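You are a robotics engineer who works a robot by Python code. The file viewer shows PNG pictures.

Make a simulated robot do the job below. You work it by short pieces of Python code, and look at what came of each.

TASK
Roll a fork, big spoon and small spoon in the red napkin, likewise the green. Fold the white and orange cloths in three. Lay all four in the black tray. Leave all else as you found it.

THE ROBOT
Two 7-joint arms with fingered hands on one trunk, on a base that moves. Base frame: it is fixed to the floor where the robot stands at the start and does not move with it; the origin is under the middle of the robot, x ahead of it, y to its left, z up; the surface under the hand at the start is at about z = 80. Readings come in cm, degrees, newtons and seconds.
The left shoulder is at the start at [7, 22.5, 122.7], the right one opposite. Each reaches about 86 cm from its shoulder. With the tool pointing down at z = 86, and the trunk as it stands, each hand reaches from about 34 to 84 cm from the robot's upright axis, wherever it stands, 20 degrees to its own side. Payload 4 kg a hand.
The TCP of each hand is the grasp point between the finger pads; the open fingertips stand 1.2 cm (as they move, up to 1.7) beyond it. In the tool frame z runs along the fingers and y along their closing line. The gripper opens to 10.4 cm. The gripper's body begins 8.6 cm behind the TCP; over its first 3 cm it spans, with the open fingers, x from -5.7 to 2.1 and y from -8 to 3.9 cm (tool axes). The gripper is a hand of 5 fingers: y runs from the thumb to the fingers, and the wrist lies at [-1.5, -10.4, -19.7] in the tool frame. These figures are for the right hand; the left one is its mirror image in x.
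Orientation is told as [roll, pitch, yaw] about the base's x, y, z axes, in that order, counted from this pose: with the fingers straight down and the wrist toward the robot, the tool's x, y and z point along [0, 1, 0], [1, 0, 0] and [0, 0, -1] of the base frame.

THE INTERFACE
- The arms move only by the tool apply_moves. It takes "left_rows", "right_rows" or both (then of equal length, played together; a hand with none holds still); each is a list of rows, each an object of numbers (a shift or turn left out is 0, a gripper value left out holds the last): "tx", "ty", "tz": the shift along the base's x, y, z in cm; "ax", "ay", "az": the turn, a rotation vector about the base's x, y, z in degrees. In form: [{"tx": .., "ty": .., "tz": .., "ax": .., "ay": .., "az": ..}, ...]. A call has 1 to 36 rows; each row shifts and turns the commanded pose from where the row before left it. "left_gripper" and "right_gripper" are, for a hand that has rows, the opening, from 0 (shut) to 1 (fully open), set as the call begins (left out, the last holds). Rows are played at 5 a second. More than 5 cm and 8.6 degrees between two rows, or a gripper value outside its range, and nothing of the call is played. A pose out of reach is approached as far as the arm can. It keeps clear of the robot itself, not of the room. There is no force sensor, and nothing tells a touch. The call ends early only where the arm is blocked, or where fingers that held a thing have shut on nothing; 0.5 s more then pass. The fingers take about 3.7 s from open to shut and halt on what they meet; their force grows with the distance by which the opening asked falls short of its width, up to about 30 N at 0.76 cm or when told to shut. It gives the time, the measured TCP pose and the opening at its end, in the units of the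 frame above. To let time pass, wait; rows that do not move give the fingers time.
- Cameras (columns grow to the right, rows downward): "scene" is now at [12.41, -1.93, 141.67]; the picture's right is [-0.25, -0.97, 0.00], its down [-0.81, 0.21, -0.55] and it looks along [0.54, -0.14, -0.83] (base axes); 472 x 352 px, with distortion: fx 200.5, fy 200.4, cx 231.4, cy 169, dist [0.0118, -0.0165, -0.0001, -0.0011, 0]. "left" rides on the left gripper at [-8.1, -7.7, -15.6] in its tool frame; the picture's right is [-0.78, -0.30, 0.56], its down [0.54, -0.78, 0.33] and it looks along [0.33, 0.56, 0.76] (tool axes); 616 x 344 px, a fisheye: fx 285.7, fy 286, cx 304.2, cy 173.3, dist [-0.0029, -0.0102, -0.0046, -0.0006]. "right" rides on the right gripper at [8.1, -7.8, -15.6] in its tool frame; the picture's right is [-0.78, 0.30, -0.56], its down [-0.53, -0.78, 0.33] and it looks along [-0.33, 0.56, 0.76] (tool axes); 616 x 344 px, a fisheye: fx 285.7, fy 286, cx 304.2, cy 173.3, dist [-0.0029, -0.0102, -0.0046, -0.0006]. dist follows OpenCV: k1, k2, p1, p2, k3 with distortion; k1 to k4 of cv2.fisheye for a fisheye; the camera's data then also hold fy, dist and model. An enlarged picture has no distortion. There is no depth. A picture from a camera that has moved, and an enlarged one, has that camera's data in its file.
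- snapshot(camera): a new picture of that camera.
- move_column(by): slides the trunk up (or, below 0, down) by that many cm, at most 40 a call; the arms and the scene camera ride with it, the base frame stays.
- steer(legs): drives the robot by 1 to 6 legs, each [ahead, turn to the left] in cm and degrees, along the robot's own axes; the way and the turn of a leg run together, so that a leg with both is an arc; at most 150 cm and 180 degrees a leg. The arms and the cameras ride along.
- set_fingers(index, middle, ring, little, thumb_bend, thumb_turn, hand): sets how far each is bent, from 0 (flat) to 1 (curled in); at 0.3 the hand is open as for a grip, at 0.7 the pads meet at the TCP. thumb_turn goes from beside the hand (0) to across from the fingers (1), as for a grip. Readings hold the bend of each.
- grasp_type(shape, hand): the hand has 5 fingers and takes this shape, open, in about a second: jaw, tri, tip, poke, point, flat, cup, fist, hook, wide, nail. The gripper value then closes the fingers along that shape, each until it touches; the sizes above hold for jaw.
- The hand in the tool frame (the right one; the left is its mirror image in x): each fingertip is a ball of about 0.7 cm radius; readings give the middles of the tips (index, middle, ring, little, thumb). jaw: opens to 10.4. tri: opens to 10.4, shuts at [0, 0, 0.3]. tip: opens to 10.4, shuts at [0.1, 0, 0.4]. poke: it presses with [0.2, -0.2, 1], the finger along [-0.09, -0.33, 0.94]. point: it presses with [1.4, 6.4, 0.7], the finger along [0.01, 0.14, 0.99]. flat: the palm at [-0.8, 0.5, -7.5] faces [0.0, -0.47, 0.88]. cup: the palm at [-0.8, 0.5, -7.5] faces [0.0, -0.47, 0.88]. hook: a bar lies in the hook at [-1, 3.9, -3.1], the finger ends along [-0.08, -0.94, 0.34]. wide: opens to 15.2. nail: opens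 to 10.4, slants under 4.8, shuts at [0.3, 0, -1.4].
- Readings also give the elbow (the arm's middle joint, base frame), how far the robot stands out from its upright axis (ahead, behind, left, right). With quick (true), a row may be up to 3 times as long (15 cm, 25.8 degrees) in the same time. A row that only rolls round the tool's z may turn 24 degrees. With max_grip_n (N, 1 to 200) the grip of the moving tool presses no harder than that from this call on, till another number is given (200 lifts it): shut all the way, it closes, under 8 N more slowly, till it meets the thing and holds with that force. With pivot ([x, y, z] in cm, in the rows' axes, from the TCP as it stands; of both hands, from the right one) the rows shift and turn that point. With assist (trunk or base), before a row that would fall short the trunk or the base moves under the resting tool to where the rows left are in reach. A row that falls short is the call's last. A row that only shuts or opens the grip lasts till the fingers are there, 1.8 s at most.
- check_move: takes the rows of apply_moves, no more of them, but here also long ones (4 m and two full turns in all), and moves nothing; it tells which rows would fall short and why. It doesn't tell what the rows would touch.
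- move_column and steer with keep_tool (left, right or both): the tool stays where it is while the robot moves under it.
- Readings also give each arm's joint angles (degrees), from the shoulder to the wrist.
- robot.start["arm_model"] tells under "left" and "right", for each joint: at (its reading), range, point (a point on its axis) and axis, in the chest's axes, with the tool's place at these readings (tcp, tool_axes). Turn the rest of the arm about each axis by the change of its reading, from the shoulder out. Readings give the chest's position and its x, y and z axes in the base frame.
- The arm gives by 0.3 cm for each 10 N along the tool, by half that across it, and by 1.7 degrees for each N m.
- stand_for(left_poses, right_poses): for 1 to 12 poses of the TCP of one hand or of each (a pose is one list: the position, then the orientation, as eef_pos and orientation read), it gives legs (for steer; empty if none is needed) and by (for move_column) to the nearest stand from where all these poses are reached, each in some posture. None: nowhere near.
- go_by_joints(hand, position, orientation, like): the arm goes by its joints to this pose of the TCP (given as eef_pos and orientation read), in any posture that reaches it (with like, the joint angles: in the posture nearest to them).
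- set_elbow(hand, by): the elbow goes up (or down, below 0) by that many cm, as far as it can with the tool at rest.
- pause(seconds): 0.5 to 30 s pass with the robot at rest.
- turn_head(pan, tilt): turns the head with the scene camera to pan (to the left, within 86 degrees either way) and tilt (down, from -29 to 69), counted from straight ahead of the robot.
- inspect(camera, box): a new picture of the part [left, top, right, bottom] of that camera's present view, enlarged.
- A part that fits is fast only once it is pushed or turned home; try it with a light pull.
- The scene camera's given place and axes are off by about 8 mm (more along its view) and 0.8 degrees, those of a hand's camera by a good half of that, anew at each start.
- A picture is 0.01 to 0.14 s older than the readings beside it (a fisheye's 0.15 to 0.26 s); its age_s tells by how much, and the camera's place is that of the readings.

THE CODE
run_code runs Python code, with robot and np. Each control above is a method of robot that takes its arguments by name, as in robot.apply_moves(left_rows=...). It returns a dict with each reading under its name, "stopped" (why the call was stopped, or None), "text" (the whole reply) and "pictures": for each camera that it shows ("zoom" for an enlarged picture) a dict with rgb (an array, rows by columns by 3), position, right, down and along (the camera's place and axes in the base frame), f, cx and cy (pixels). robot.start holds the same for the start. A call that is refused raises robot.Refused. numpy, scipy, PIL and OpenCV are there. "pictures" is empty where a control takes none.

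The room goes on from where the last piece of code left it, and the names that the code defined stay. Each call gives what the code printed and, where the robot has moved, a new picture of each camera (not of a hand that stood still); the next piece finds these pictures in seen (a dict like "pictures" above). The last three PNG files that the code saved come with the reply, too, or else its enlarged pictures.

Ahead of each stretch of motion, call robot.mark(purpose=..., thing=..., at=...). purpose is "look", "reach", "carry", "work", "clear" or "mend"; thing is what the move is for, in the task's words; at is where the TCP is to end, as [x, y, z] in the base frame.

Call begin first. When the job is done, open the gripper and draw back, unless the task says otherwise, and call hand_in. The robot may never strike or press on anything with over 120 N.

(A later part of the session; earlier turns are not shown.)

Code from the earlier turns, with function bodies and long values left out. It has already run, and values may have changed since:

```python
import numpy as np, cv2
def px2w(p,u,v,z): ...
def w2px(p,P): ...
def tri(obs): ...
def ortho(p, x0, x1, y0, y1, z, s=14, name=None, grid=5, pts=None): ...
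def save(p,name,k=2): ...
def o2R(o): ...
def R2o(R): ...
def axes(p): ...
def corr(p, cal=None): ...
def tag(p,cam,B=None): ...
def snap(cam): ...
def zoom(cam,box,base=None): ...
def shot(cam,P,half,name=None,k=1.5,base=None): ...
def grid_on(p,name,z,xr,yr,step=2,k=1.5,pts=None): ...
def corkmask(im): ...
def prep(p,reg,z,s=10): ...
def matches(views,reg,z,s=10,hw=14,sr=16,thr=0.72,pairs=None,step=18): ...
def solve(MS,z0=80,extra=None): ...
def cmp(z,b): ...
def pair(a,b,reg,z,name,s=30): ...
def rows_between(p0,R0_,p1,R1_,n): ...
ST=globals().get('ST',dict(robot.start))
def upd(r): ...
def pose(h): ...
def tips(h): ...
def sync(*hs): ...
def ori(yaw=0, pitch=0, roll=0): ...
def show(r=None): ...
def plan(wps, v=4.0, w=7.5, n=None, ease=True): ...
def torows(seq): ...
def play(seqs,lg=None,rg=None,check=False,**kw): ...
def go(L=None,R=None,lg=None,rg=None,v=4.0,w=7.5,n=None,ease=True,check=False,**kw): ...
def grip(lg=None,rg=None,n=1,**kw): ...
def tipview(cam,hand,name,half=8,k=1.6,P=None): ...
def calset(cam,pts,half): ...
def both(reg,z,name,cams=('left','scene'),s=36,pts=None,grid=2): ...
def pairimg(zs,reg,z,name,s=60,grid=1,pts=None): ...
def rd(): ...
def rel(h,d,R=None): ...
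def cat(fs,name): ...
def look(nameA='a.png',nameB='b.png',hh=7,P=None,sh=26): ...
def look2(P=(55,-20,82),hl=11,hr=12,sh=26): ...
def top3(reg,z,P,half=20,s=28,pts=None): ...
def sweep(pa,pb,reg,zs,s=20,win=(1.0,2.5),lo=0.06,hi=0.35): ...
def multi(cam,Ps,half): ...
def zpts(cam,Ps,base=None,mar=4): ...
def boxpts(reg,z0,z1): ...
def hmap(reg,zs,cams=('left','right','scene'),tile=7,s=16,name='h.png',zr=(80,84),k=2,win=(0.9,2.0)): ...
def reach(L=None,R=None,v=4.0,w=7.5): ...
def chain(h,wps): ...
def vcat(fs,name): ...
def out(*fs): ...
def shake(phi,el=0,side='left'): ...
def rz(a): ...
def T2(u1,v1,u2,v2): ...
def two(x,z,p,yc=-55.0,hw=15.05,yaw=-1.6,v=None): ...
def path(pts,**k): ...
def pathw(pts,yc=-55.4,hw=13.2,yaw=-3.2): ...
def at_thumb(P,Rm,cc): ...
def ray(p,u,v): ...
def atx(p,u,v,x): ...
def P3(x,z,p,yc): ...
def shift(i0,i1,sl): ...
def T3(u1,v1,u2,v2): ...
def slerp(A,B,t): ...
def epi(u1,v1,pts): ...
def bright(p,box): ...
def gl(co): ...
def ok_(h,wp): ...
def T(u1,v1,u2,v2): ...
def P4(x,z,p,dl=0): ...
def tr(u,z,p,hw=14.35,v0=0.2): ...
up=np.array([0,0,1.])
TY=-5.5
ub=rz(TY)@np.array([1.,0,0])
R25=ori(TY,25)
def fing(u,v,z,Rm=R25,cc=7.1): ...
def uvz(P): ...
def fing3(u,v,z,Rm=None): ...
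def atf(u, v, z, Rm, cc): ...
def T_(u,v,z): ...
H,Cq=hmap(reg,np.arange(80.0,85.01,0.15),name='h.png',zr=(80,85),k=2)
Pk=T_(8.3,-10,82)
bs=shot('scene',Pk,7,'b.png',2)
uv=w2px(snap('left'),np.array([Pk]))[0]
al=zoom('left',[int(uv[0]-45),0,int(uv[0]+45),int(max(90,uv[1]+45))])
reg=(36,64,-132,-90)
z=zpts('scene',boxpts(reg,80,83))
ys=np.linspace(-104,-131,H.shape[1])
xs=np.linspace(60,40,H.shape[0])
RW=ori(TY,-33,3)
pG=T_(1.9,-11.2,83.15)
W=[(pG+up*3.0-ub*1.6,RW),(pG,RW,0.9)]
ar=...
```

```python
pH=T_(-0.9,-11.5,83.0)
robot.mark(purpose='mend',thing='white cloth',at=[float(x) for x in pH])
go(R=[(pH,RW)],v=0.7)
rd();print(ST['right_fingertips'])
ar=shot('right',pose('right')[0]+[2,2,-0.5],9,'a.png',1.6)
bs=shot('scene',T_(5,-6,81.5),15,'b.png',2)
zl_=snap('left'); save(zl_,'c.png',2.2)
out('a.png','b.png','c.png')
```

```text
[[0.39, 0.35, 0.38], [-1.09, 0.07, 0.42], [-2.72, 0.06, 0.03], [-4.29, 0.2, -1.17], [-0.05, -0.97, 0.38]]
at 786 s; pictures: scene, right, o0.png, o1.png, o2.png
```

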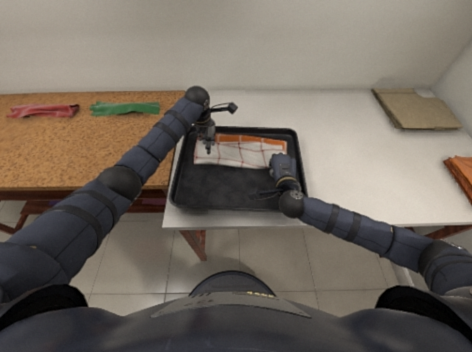

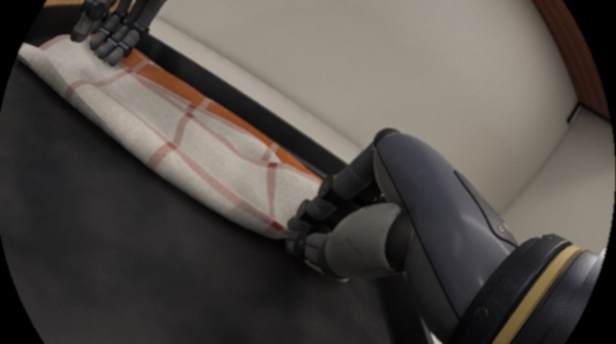

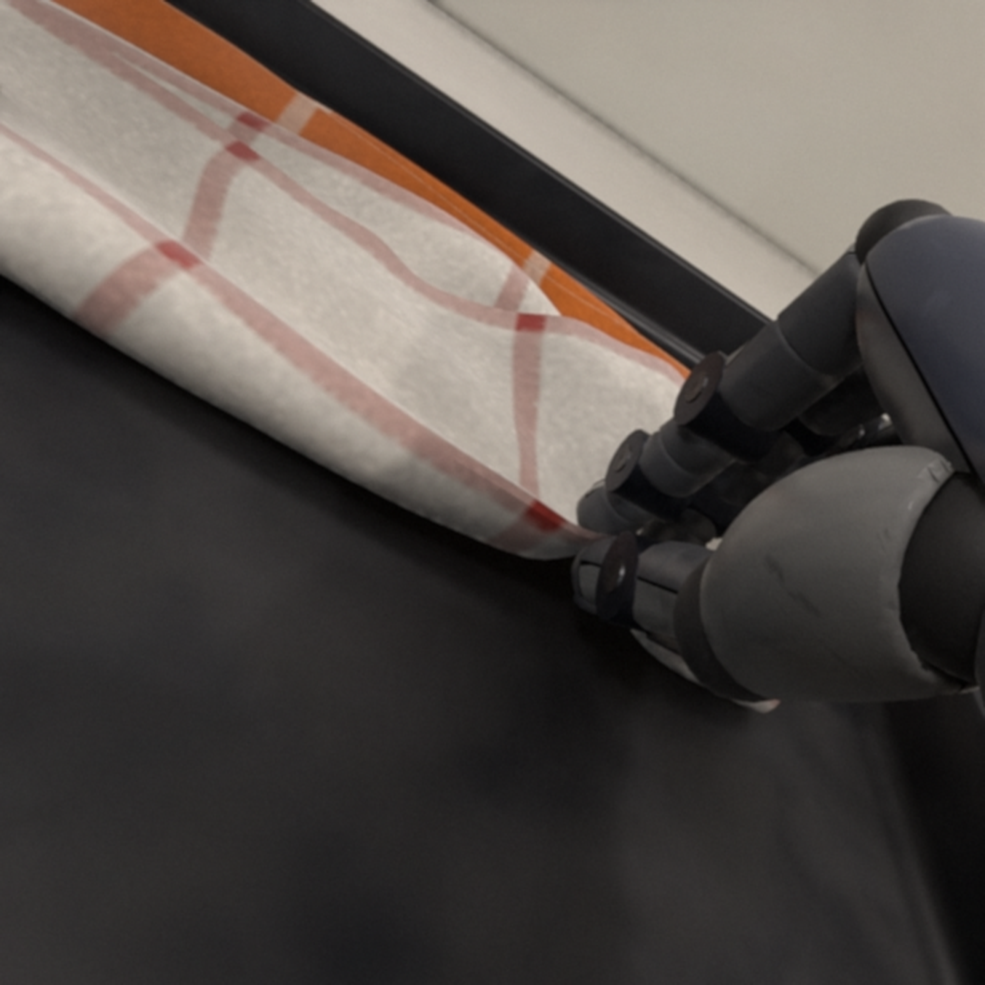

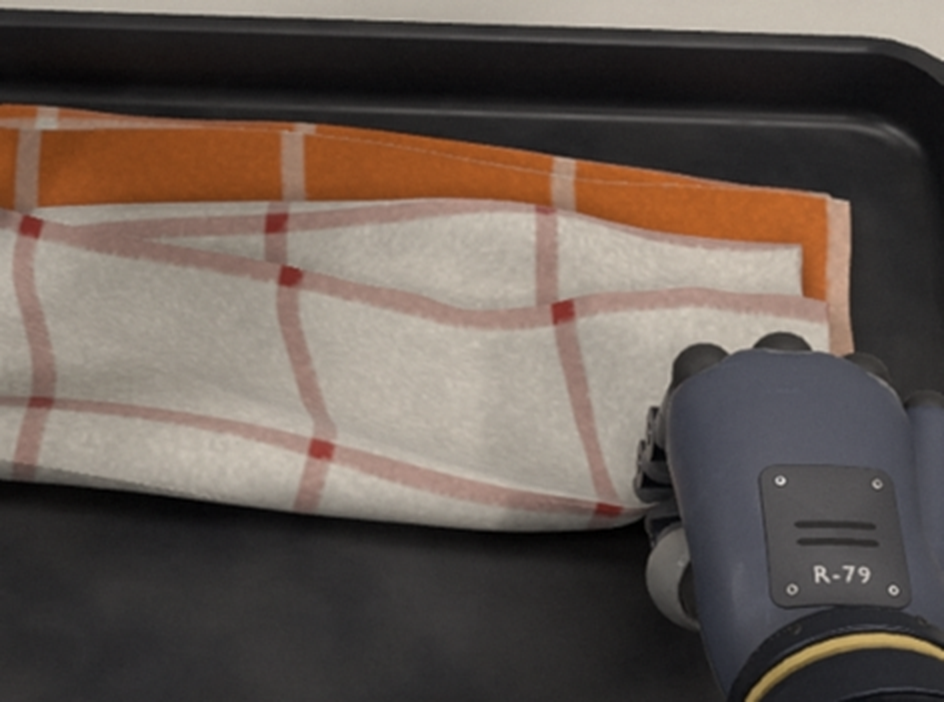

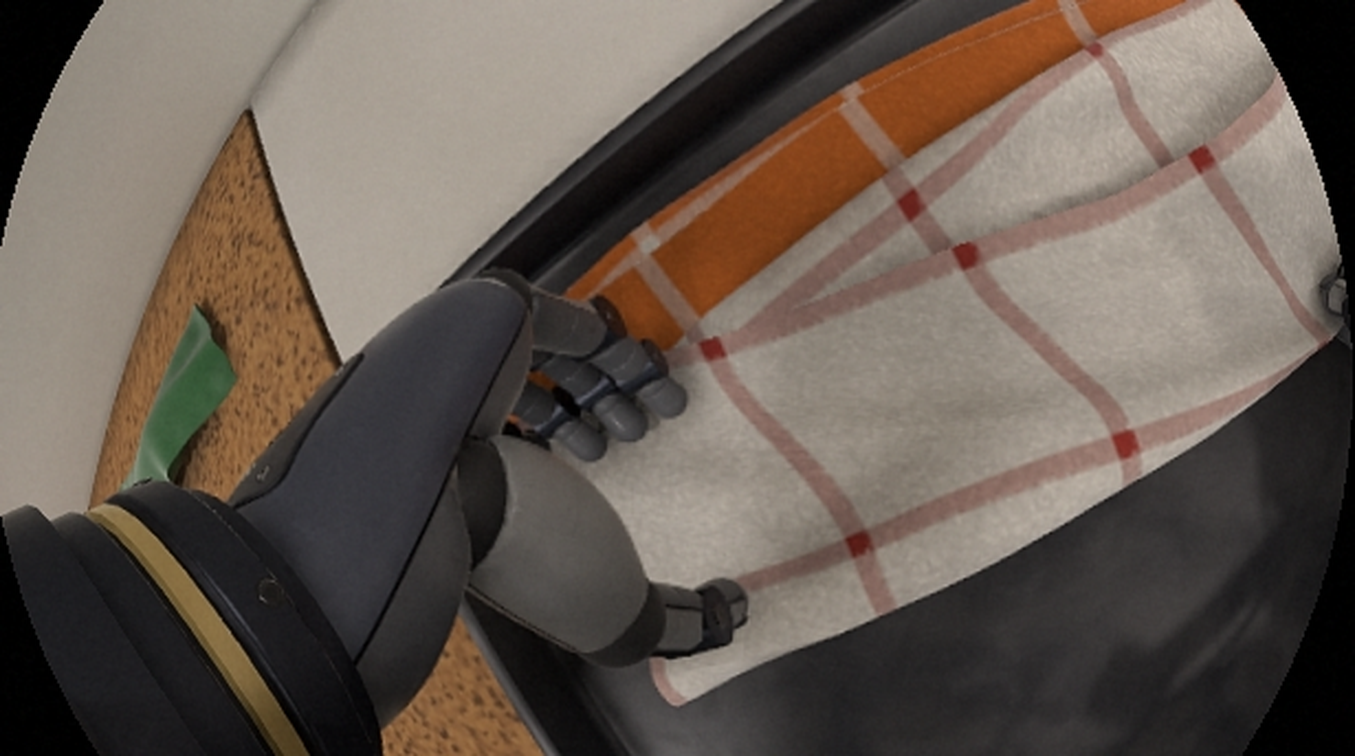

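```python
zl=snap('left')
for nm,(r_,s_,l_) in {'cross r':((530,322),(563,311),(1201,160)),'cross mid':((242,151),(290,276),(965,255)),'c1':((543,516),(607,510),None),'c1mid':((177,254),(320,450),(1125,444))}.items():
    obs=[(ar,r_[0]/1.6,r_[1]/1.6),(bs,s_[0]/2,s_[1]/2)]+([(zl,l_[0]/2.2,l_[1]/2.2)] if l_ else [])
    r=tri(obs);print(nm,r[1], uvz(r[0]).round(2))
reg=(40,60,-131,-104)
H,Cq=hmap(reg,np.arange(80.0,85.01,0.15),name='h.png',zr=(80,85),k=2)
uv=w2px(zl,np.array([T_(7,-10,82)]))[0];print(uv)
al=zoom('left',[int(uv[0]-55),0,int(uv[0]+55),110]); save(al,'c.png',1.6)
out('h.png','c.png')
```

```text
cross r [0.02 0.01 0.01] [ 5.95 -8.52 82.83]
cross mid [0.03 0.03 0.03] [7.99e+00 7.00e-02 8.17e+01]
c1 [0.01 0.01] [-1.49 -9.54 82.7 ]
c1mid [0.02 0.04 0.02] [ 0.5  -1.02 82.53]
[544.71163572  54.76266846]
at 786 s; pictures: c.png, o0.png, o1.png
```

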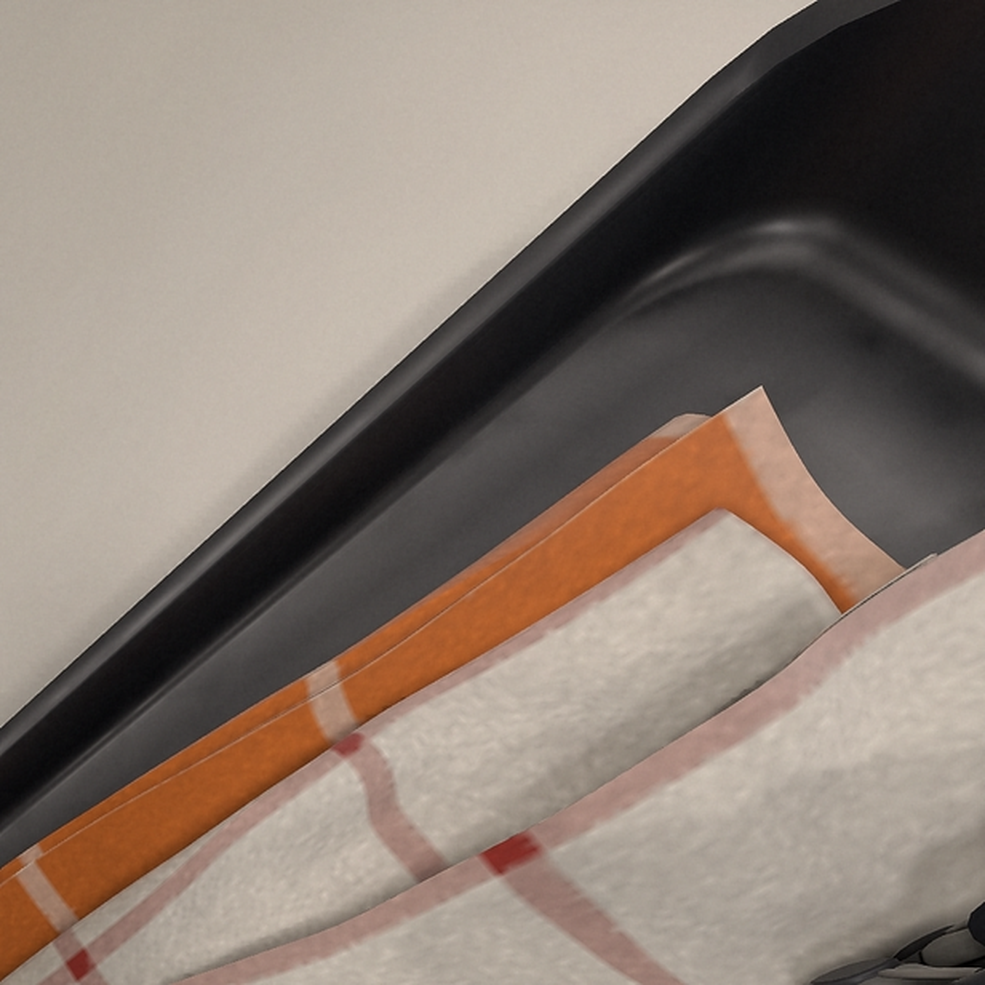

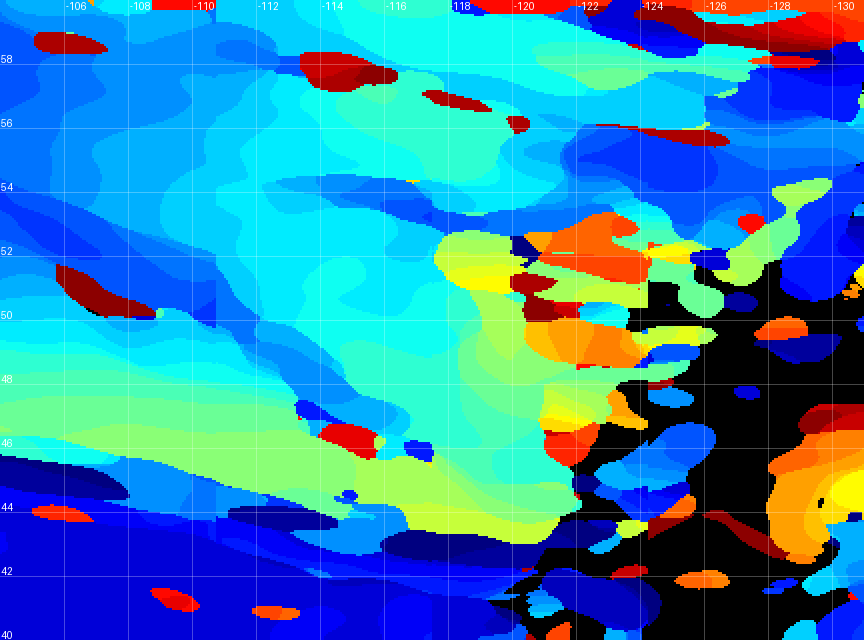

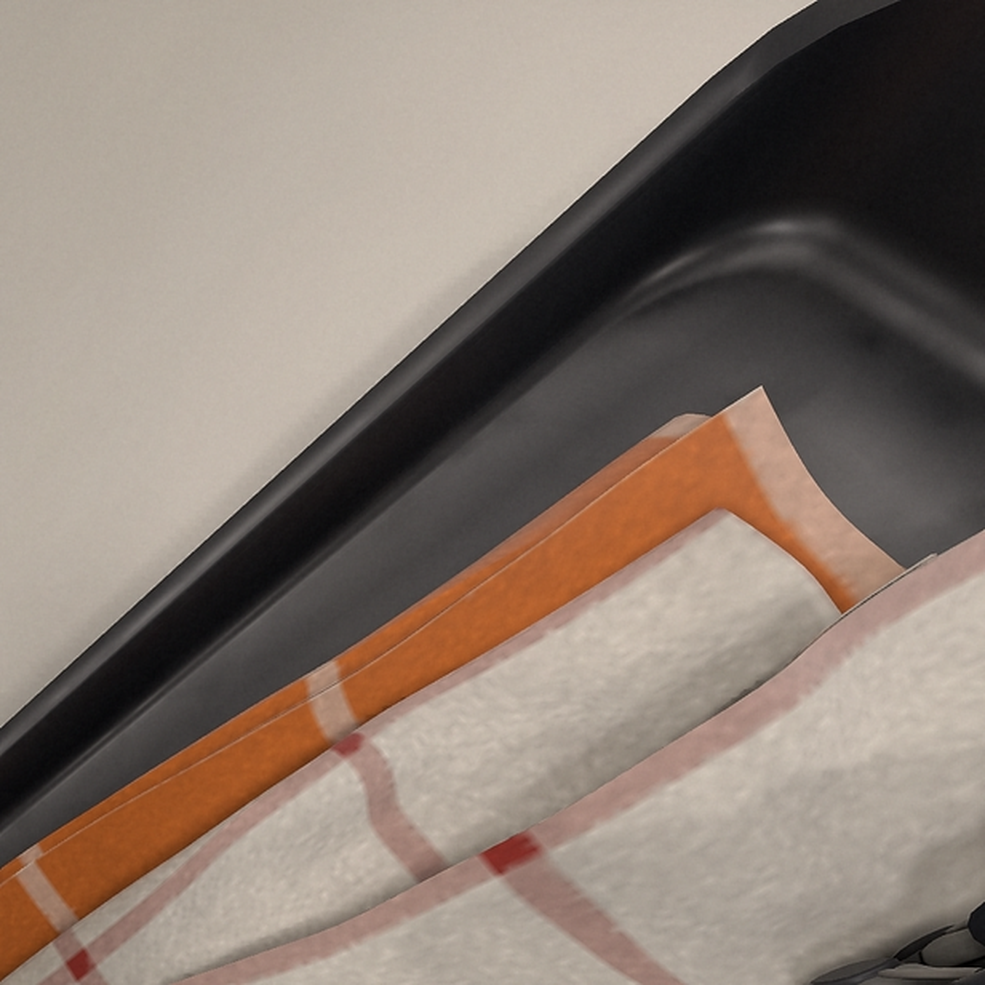

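```python
RE=ori(TY,33,3)
p0=pose('right')[0]
W=[(p0-ub*1.6+up*0.4,RW,0.8),(T_(-2.0,-11.5,88),ori(TY,-20,3)),(T_(8.5,-11.5,88.0),RE)]
if reach(R=W,v=3):
    robot.mark(purpose='mend',thing='white cloth',at=[float(x) for x in W[-1][0]])
    go(R=[(p0+up*0.1,RW)],rg=0.14,n=2)
    go(R=W,rg=0.27,v=3)
    rd();print(uvz(tips('right')).round(2))
    ar=shot('right',T_(6,-10,82),9,'a.png',1.6)
    bs=shot('scene',T_(5,-6,81.5),15,'b.png',2)
    al=zoom('left',[489,0,599,110]); save(al,'c.png',1.6)
    out('a.png','b.png','c.png')
```

```text
12 rows ok
[[  9.92 -10.87  86.58]
 [  9.92 -12.53  86.45]
 [ 10.18 -14.32  86.72]
 [ 10.95 -15.76  87.49]
 [  6.37 -11.52  88.98]]
at 790 s; pictures: scene, right, o0.png, o1.png, o2.png
```

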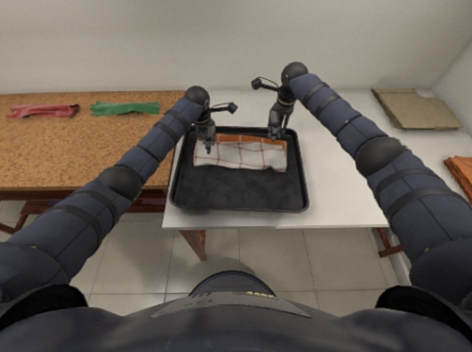

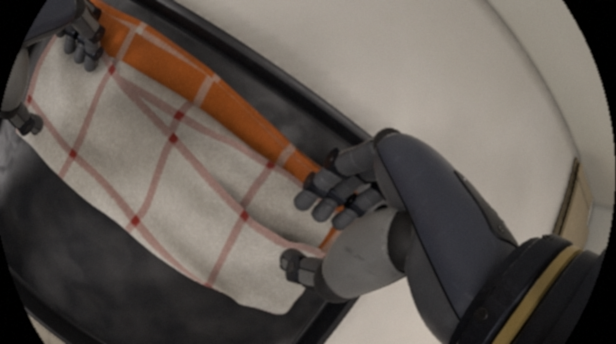

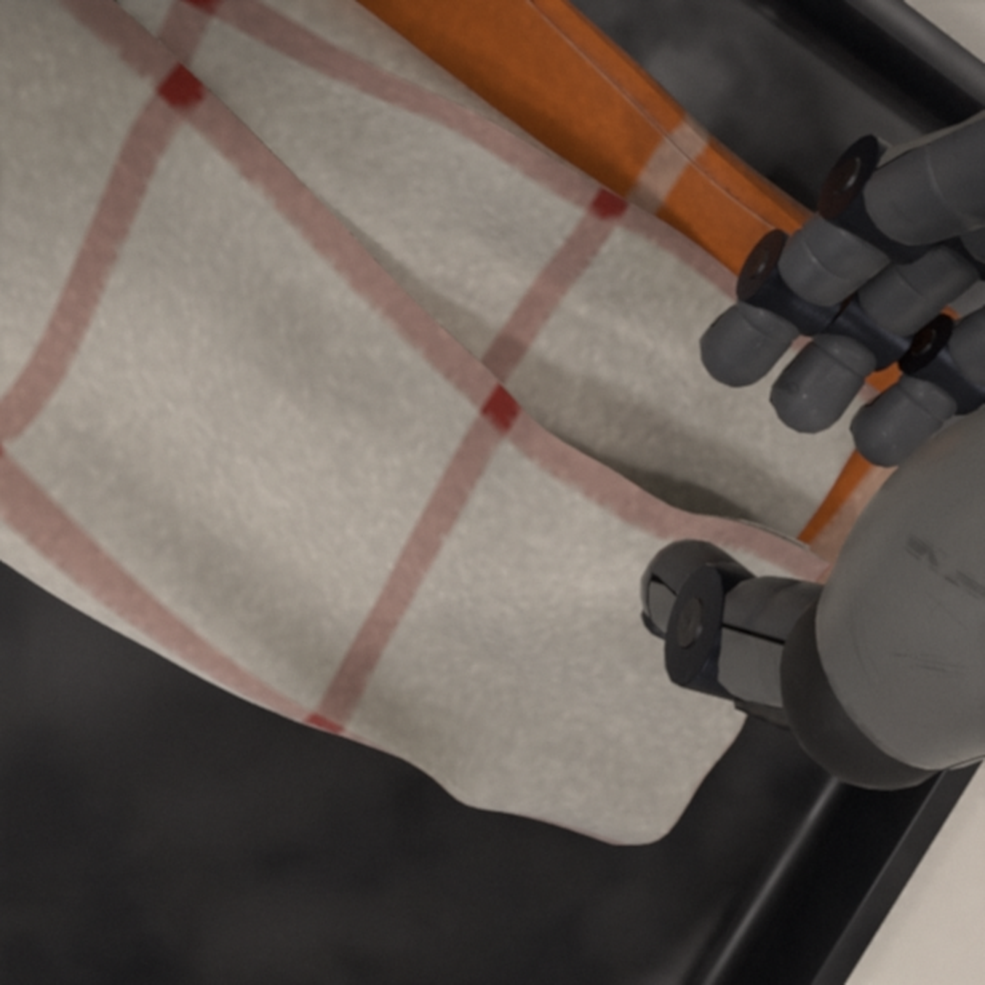

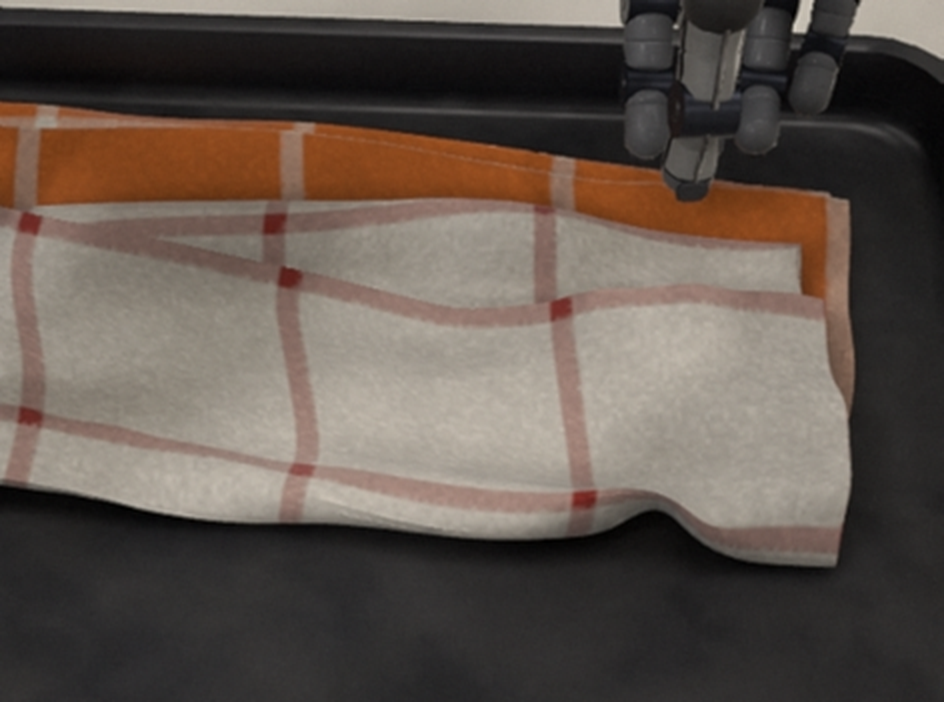

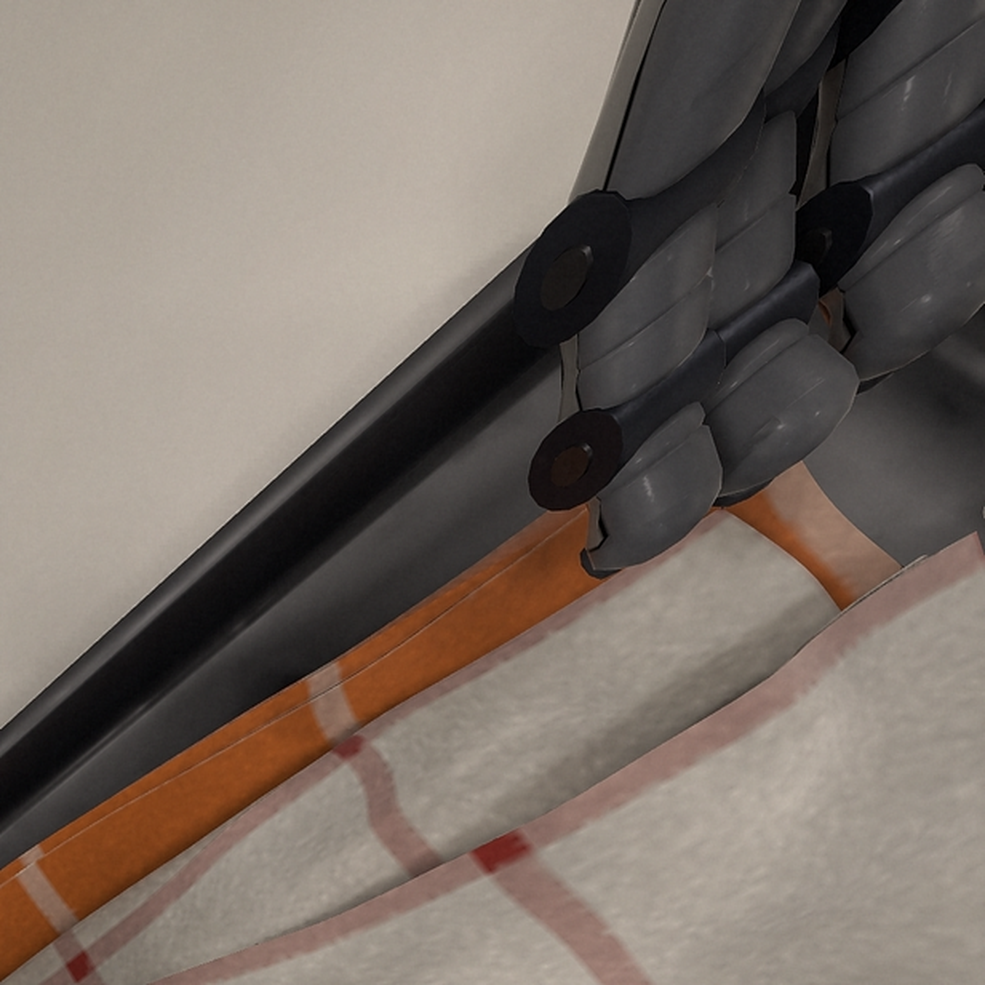

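```python
r=tri([(ar,500/1.6,408/1.6),(bs,561/2,308/2),(al,499/1.6,854/1.6)]);print('cross',r[1],uvz(r[0]).round(2))
r=tri([(bs,824/2,297/2),(al,976/1.6,532/1.6)]);print('corner',r[1],uvz(r[0]).round(2))
r=tri([(ar,808/1.6,545/1.6),(al,927/1.6,556/1.6)]);print('thin',r[1],uvz(r[0]).round(2))
def curve_match(pa,A,pb,B,ka,kb):
    B=np.array(B,float);t=np.linspace(0,len(B)-1,200);Bi=np.c_[np.interp(t,range(len(B)),B[:,0]),np.interp(t,range(len(B)),B[:,1])]
    for a in A:
        best=min((tri([(pa,a[0]/ka,a[1]/ka),(pb,b[0]/kb,b[1]/kb)]) for b in Bi),key=lambda r:r[1].sum())
        print(uvz(best[0]).round(2),best[1])
curve_match(ar,[(380,265),(450,340),(540,425),(600,460),(680,507),(740,520)],bs,[(300,270),(360,285),(430,305),(470,311),(520,305),(560,298),(620,289),(700,285),(760,290),(824,297)],1.6,2)
a2=shot('right',T_(6.5,-12.5,82.3),3.5,'a.png',1.6)
out('a.png')
```

```text
cross [0.04 0.02 0.03] [ 6.15 -8.52 82.65]
corner [0. 0.] [  6.69 -16.7   82.96]
thin [0.02 0.02] [  6.82 -16.09  82.96]
[ 7.25 -5.04 81.17] [0.01 0.01]
[ 6.74 -7.01 81.96] [0.02 0.02]
[ 6.35 -9.32 83.18] [0.02 0.02]
[  6.38 -10.73  83.48] [0. 0.]
[  6.37 -12.69  83.73] [0.01 0.01]
[  6.66 -14.16  83.3 ] [0.02 0.02]
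at 790 s; pictures: a.png, o0.png
```

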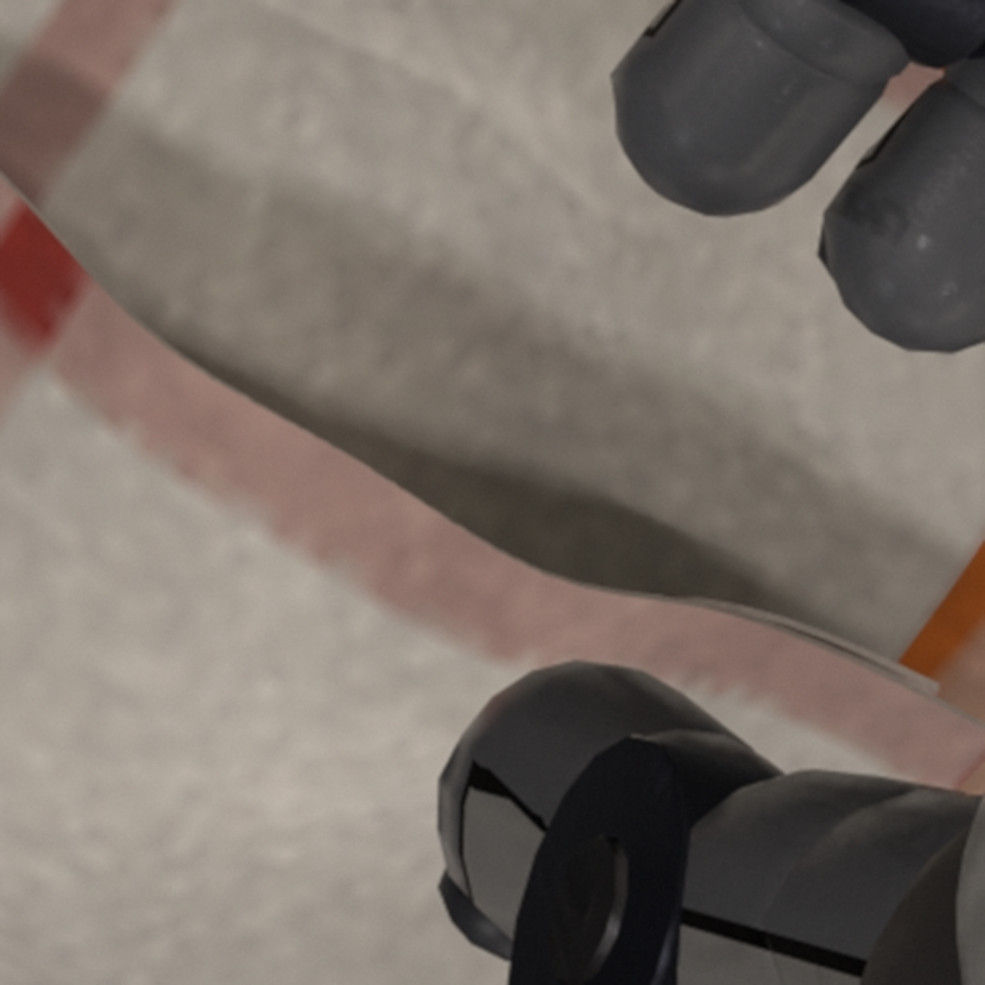

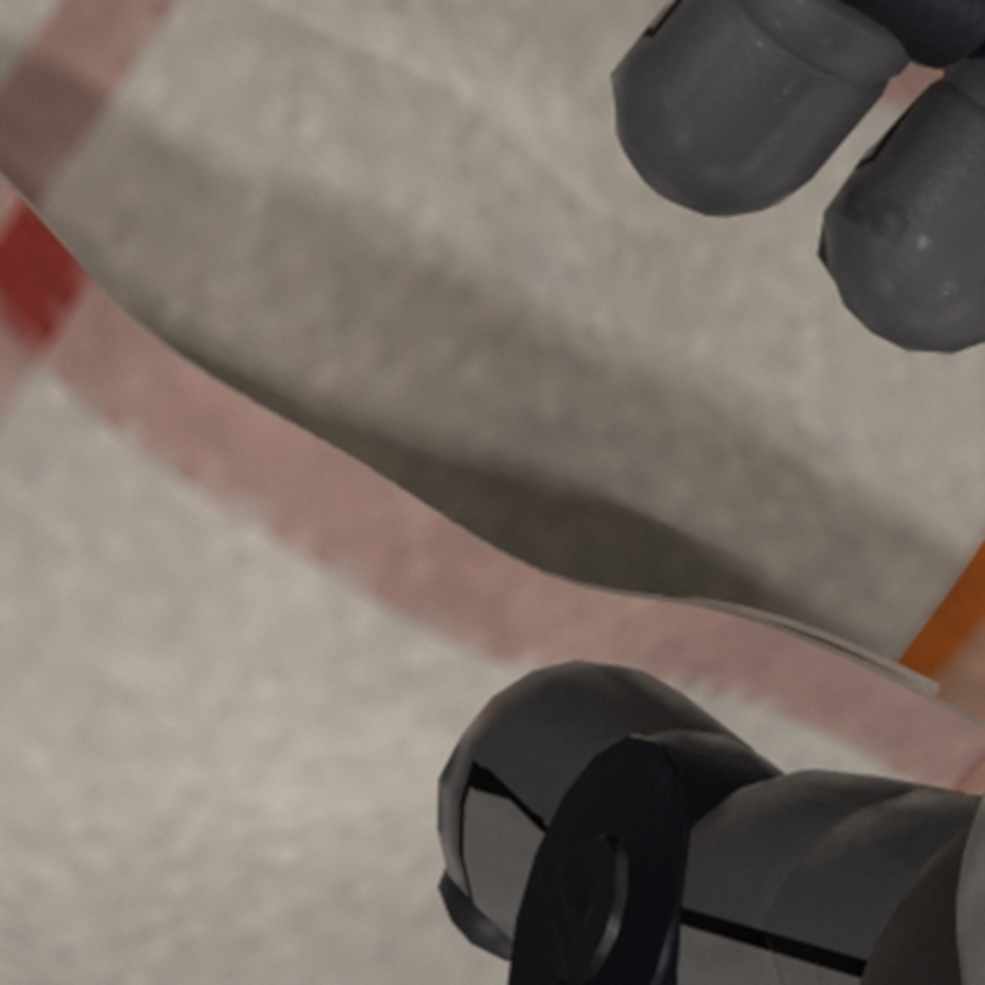

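```python
RE=ori(TY,35,0)
cc=4.3
pa=atf(8.4,-9.7,82.9,RE,cc); pb=atf(7.4,-9.7,82.2,RE,cc); pc=atf(6.15,-9.7,82.15,RE,cc)
W=[(pa,RE),(pb,RE,0.7),(pc,RE,0.6)]
if reach(R=W,v=2):
    robot.mark(purpose='mend',thing='white cloth',at=[float(x) for x in pc])
    go(R=W,v=2)
    rd();print(uvz(tips('right')).round(2))
    ar=shot('right',T_(5.5,-10,83),5,'a.png',1.6)
    al=zoom('left',[489,0,599,110]); save(al,'c.png',1.6)
    out('a.png','c.png')
```

```text
7 rows ok
[[  6.03  -9.14  82.14]
 [  6.06 -10.8   82.09]
 [  6.37 -12.57  82.43]
 [  7.2  -13.95  83.24]
 [  2.57  -9.75  84.69]]
at 792 s; pictures: scene, right, c.png, o0.png, o1.png
```

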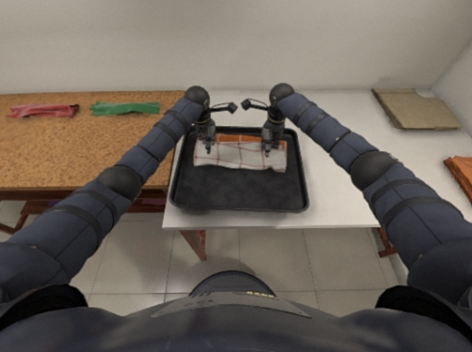

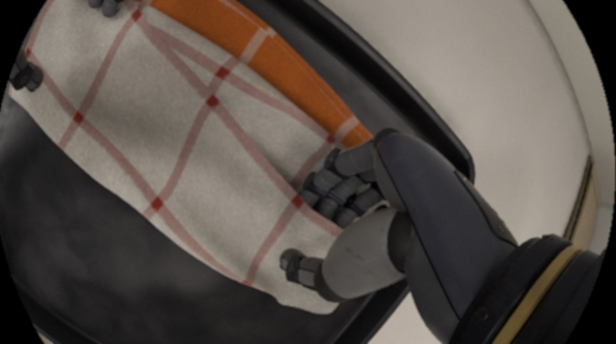

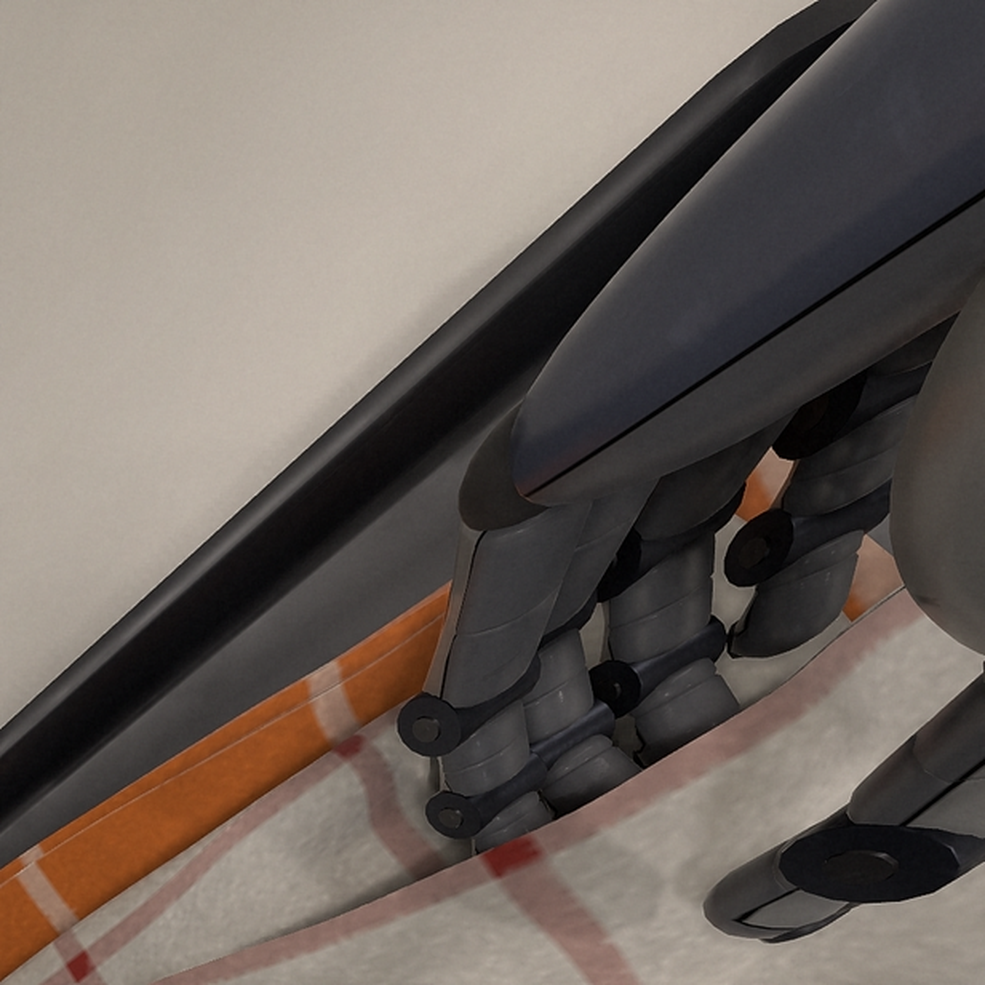

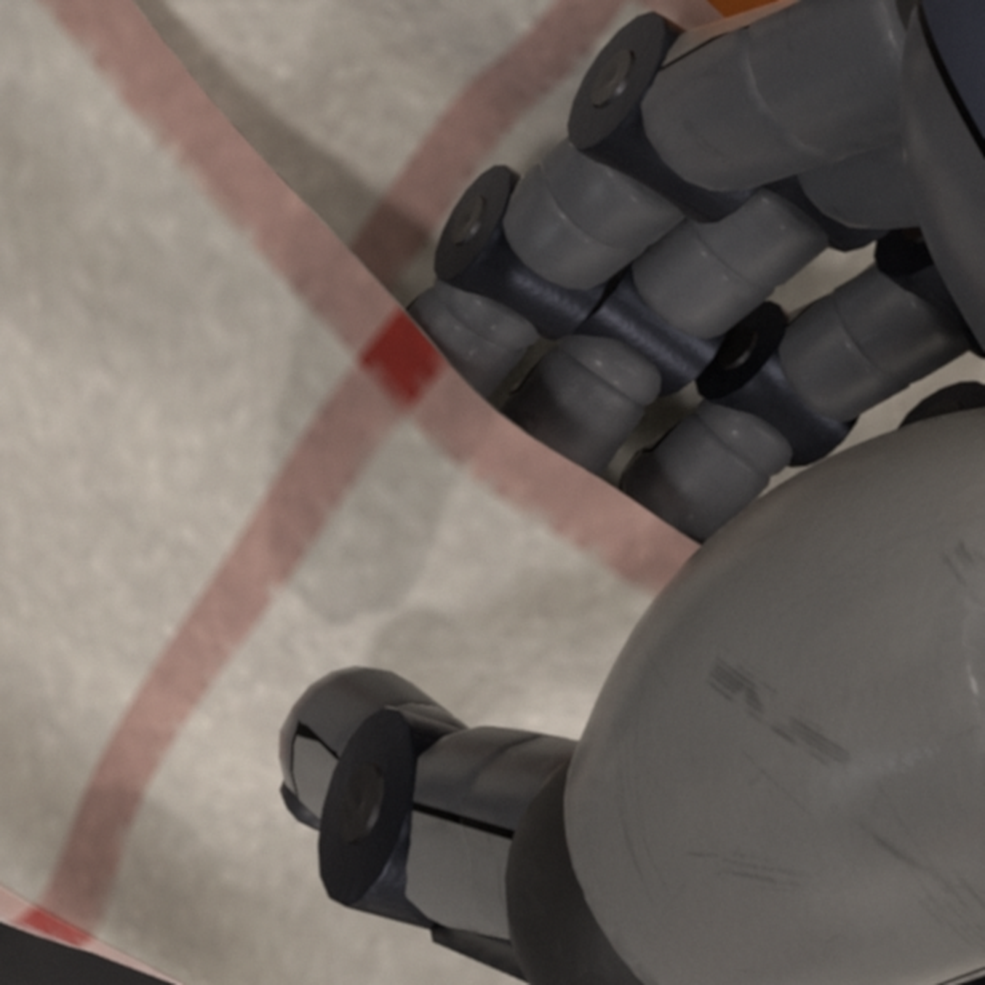

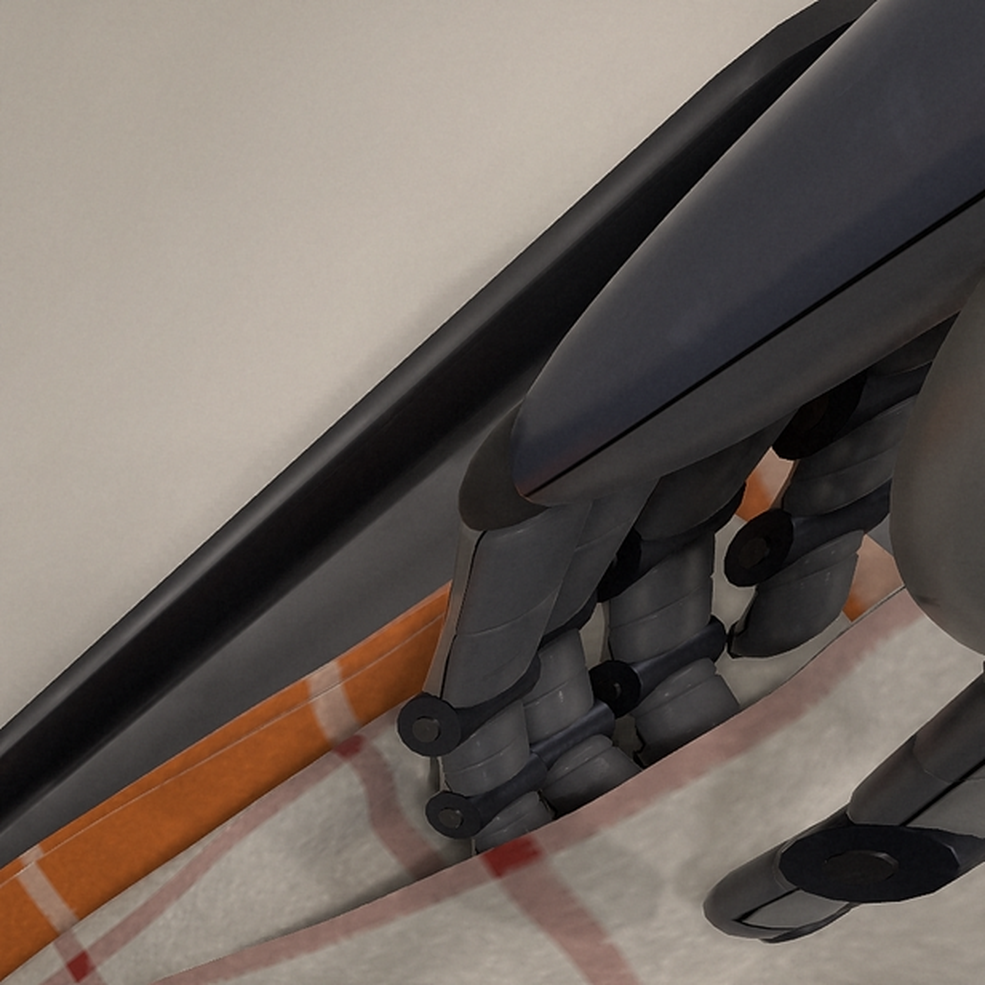

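```python
p0=pose('right')[0]
go(R=[(p0+up*0.55+ub*0.45,RE)],rg=0.0,n=5,ease=False,max_grip_n=16)
grip(rg=0.0,n=1)
print(ST['right_fingertips'])
p1=pose('right')[0]+up*3.0-ub*1.6
robot.mark(purpose='mend',thing='white cloth',at=[float(x) for x in p1])
go(R=[(p1,RE)],v=1.0)
rd();print(uvz(tips('right')).round(2),ST['right_fingertips'])
ar=shot('right',T_(4.5,-11,84),8,'a.png',1.6)
bs=shot('scene',T_(5,-6,82.5),15,'b.png',2)
al=zoom('left',[489,0,599,110]); save(al,'c.png',1.6)
out('a.png','b.png','c.png')
```

```text
[[0.59, 0.13, 0.44], [-1.04, -0.19, 0.4], [-2.77, -0.06, 0.09], [-4.31, 0.22, -1.21], [0.09, -0.79, 0.25]]
[[  3.19  -9.01  86.72]
 [  2.84 -10.75  86.96]
 [  3.12 -12.49  87.14]
 [  4.1  -14.03  88.04]
 [  2.56  -9.61  87.28]] [[0.7, 0.24, 0.4], [-1.04, -0.19, 0.4], [-2.77, -0.06, 0.09], [-4.31, 0.22, -1.21], [0.11, -0.6, 0.3]]
at 796 s; pictures: scene, right, o0.png, o1.png, o2.png
```

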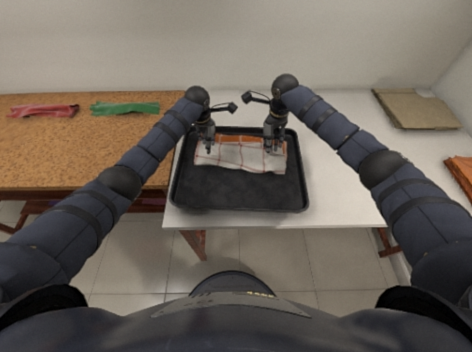

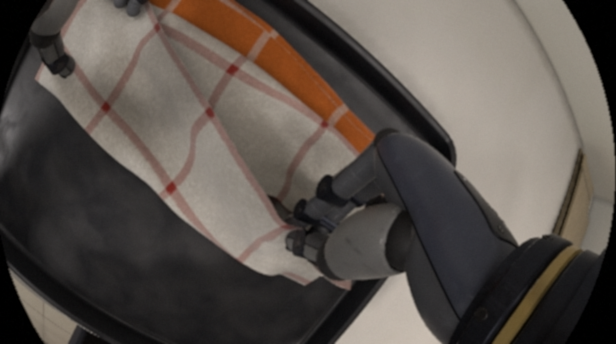

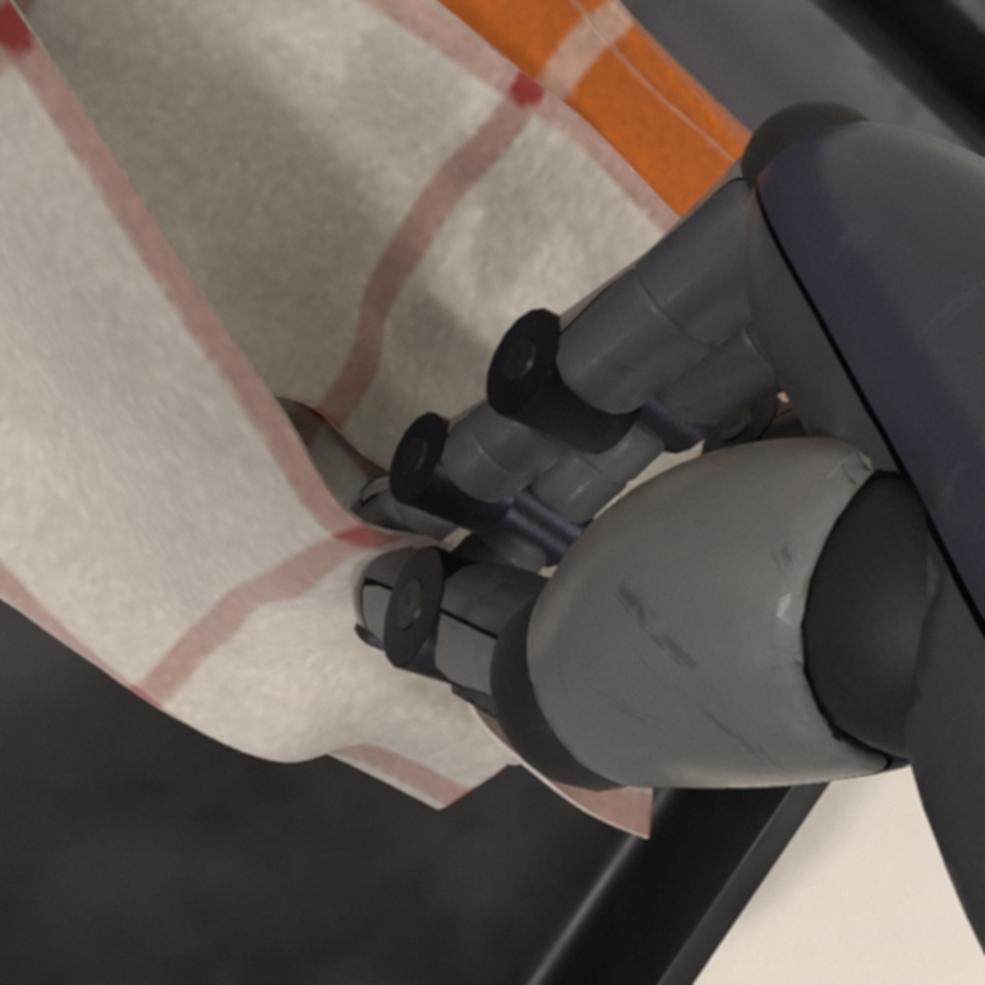

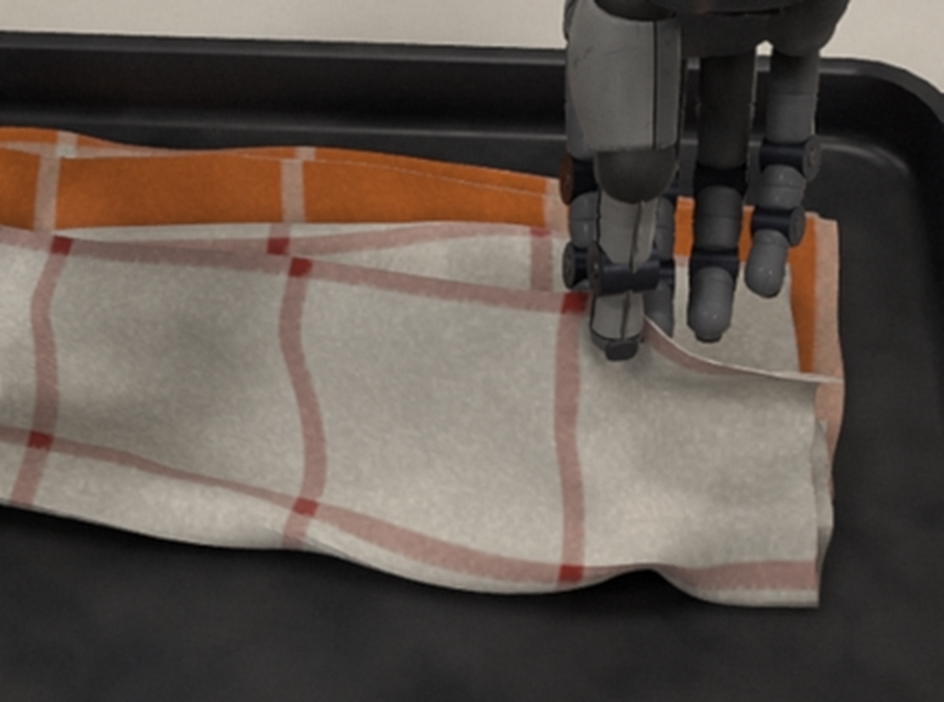

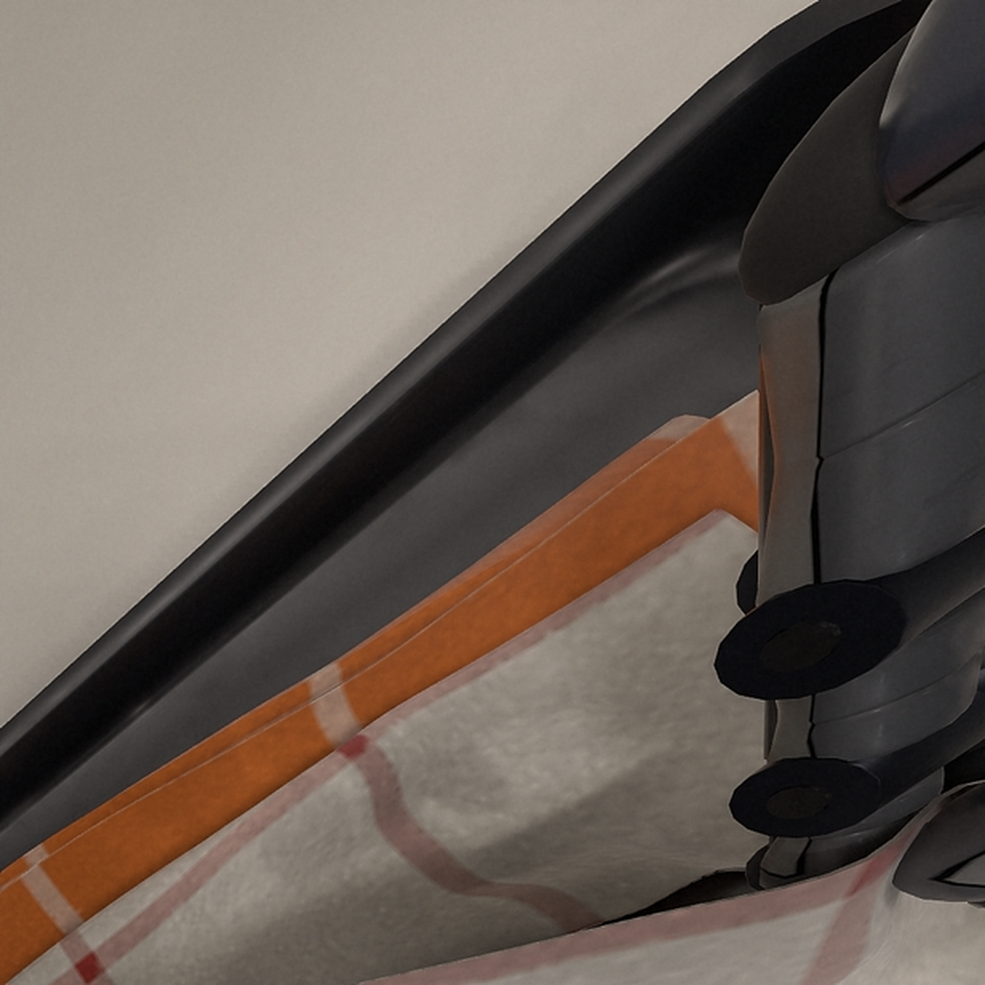

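```python
RO=ori(TY-12,14,0)
pl=pose('left')[0]
Lw=[(pl+up*3,R25),(T_(2,19,92),ori(TY,10,0))]
Rw=[(T_(1.6,-9.3,88.6),slerp(RE,RO,0.3)),(T_(-3.2,-6.6,90.6),RO)]
if reach(L=Lw,R=Rw,v=1.2):
    robot.mark(purpose='mend',thing='white cloth',at=[float(x) for x in Rw[-1][0]])
    go(L=[(pl+up*3,R25)],v=2)
    go(L=Lw[1:],R=Rw,n=8)
    rd();print(uvz(tips('right')).round(2),ST['right_fingertips'])
    ar=snap('right'); save(ar,'a.png',2.2)
    bs=shot('scene',T_(2,0,84),22,'b.png',2)
    al=snap('left'); save(al,'c.png',2.2)
    out('a.png','b.png','c.png')
```

```text
13 rows ok
Traceback (most recent call last):
  File "code264", line 8, in <module>
    go(L=Lw[1:],R=Rw,n=8)
    ~~^^^^^^^^^^^^^^^^^^^
ValueError: Expected number of rotations to be equal to number of timestamps given, got 3 rotations and 2 timestamps.
at 797 s; pictures: scene, left
```

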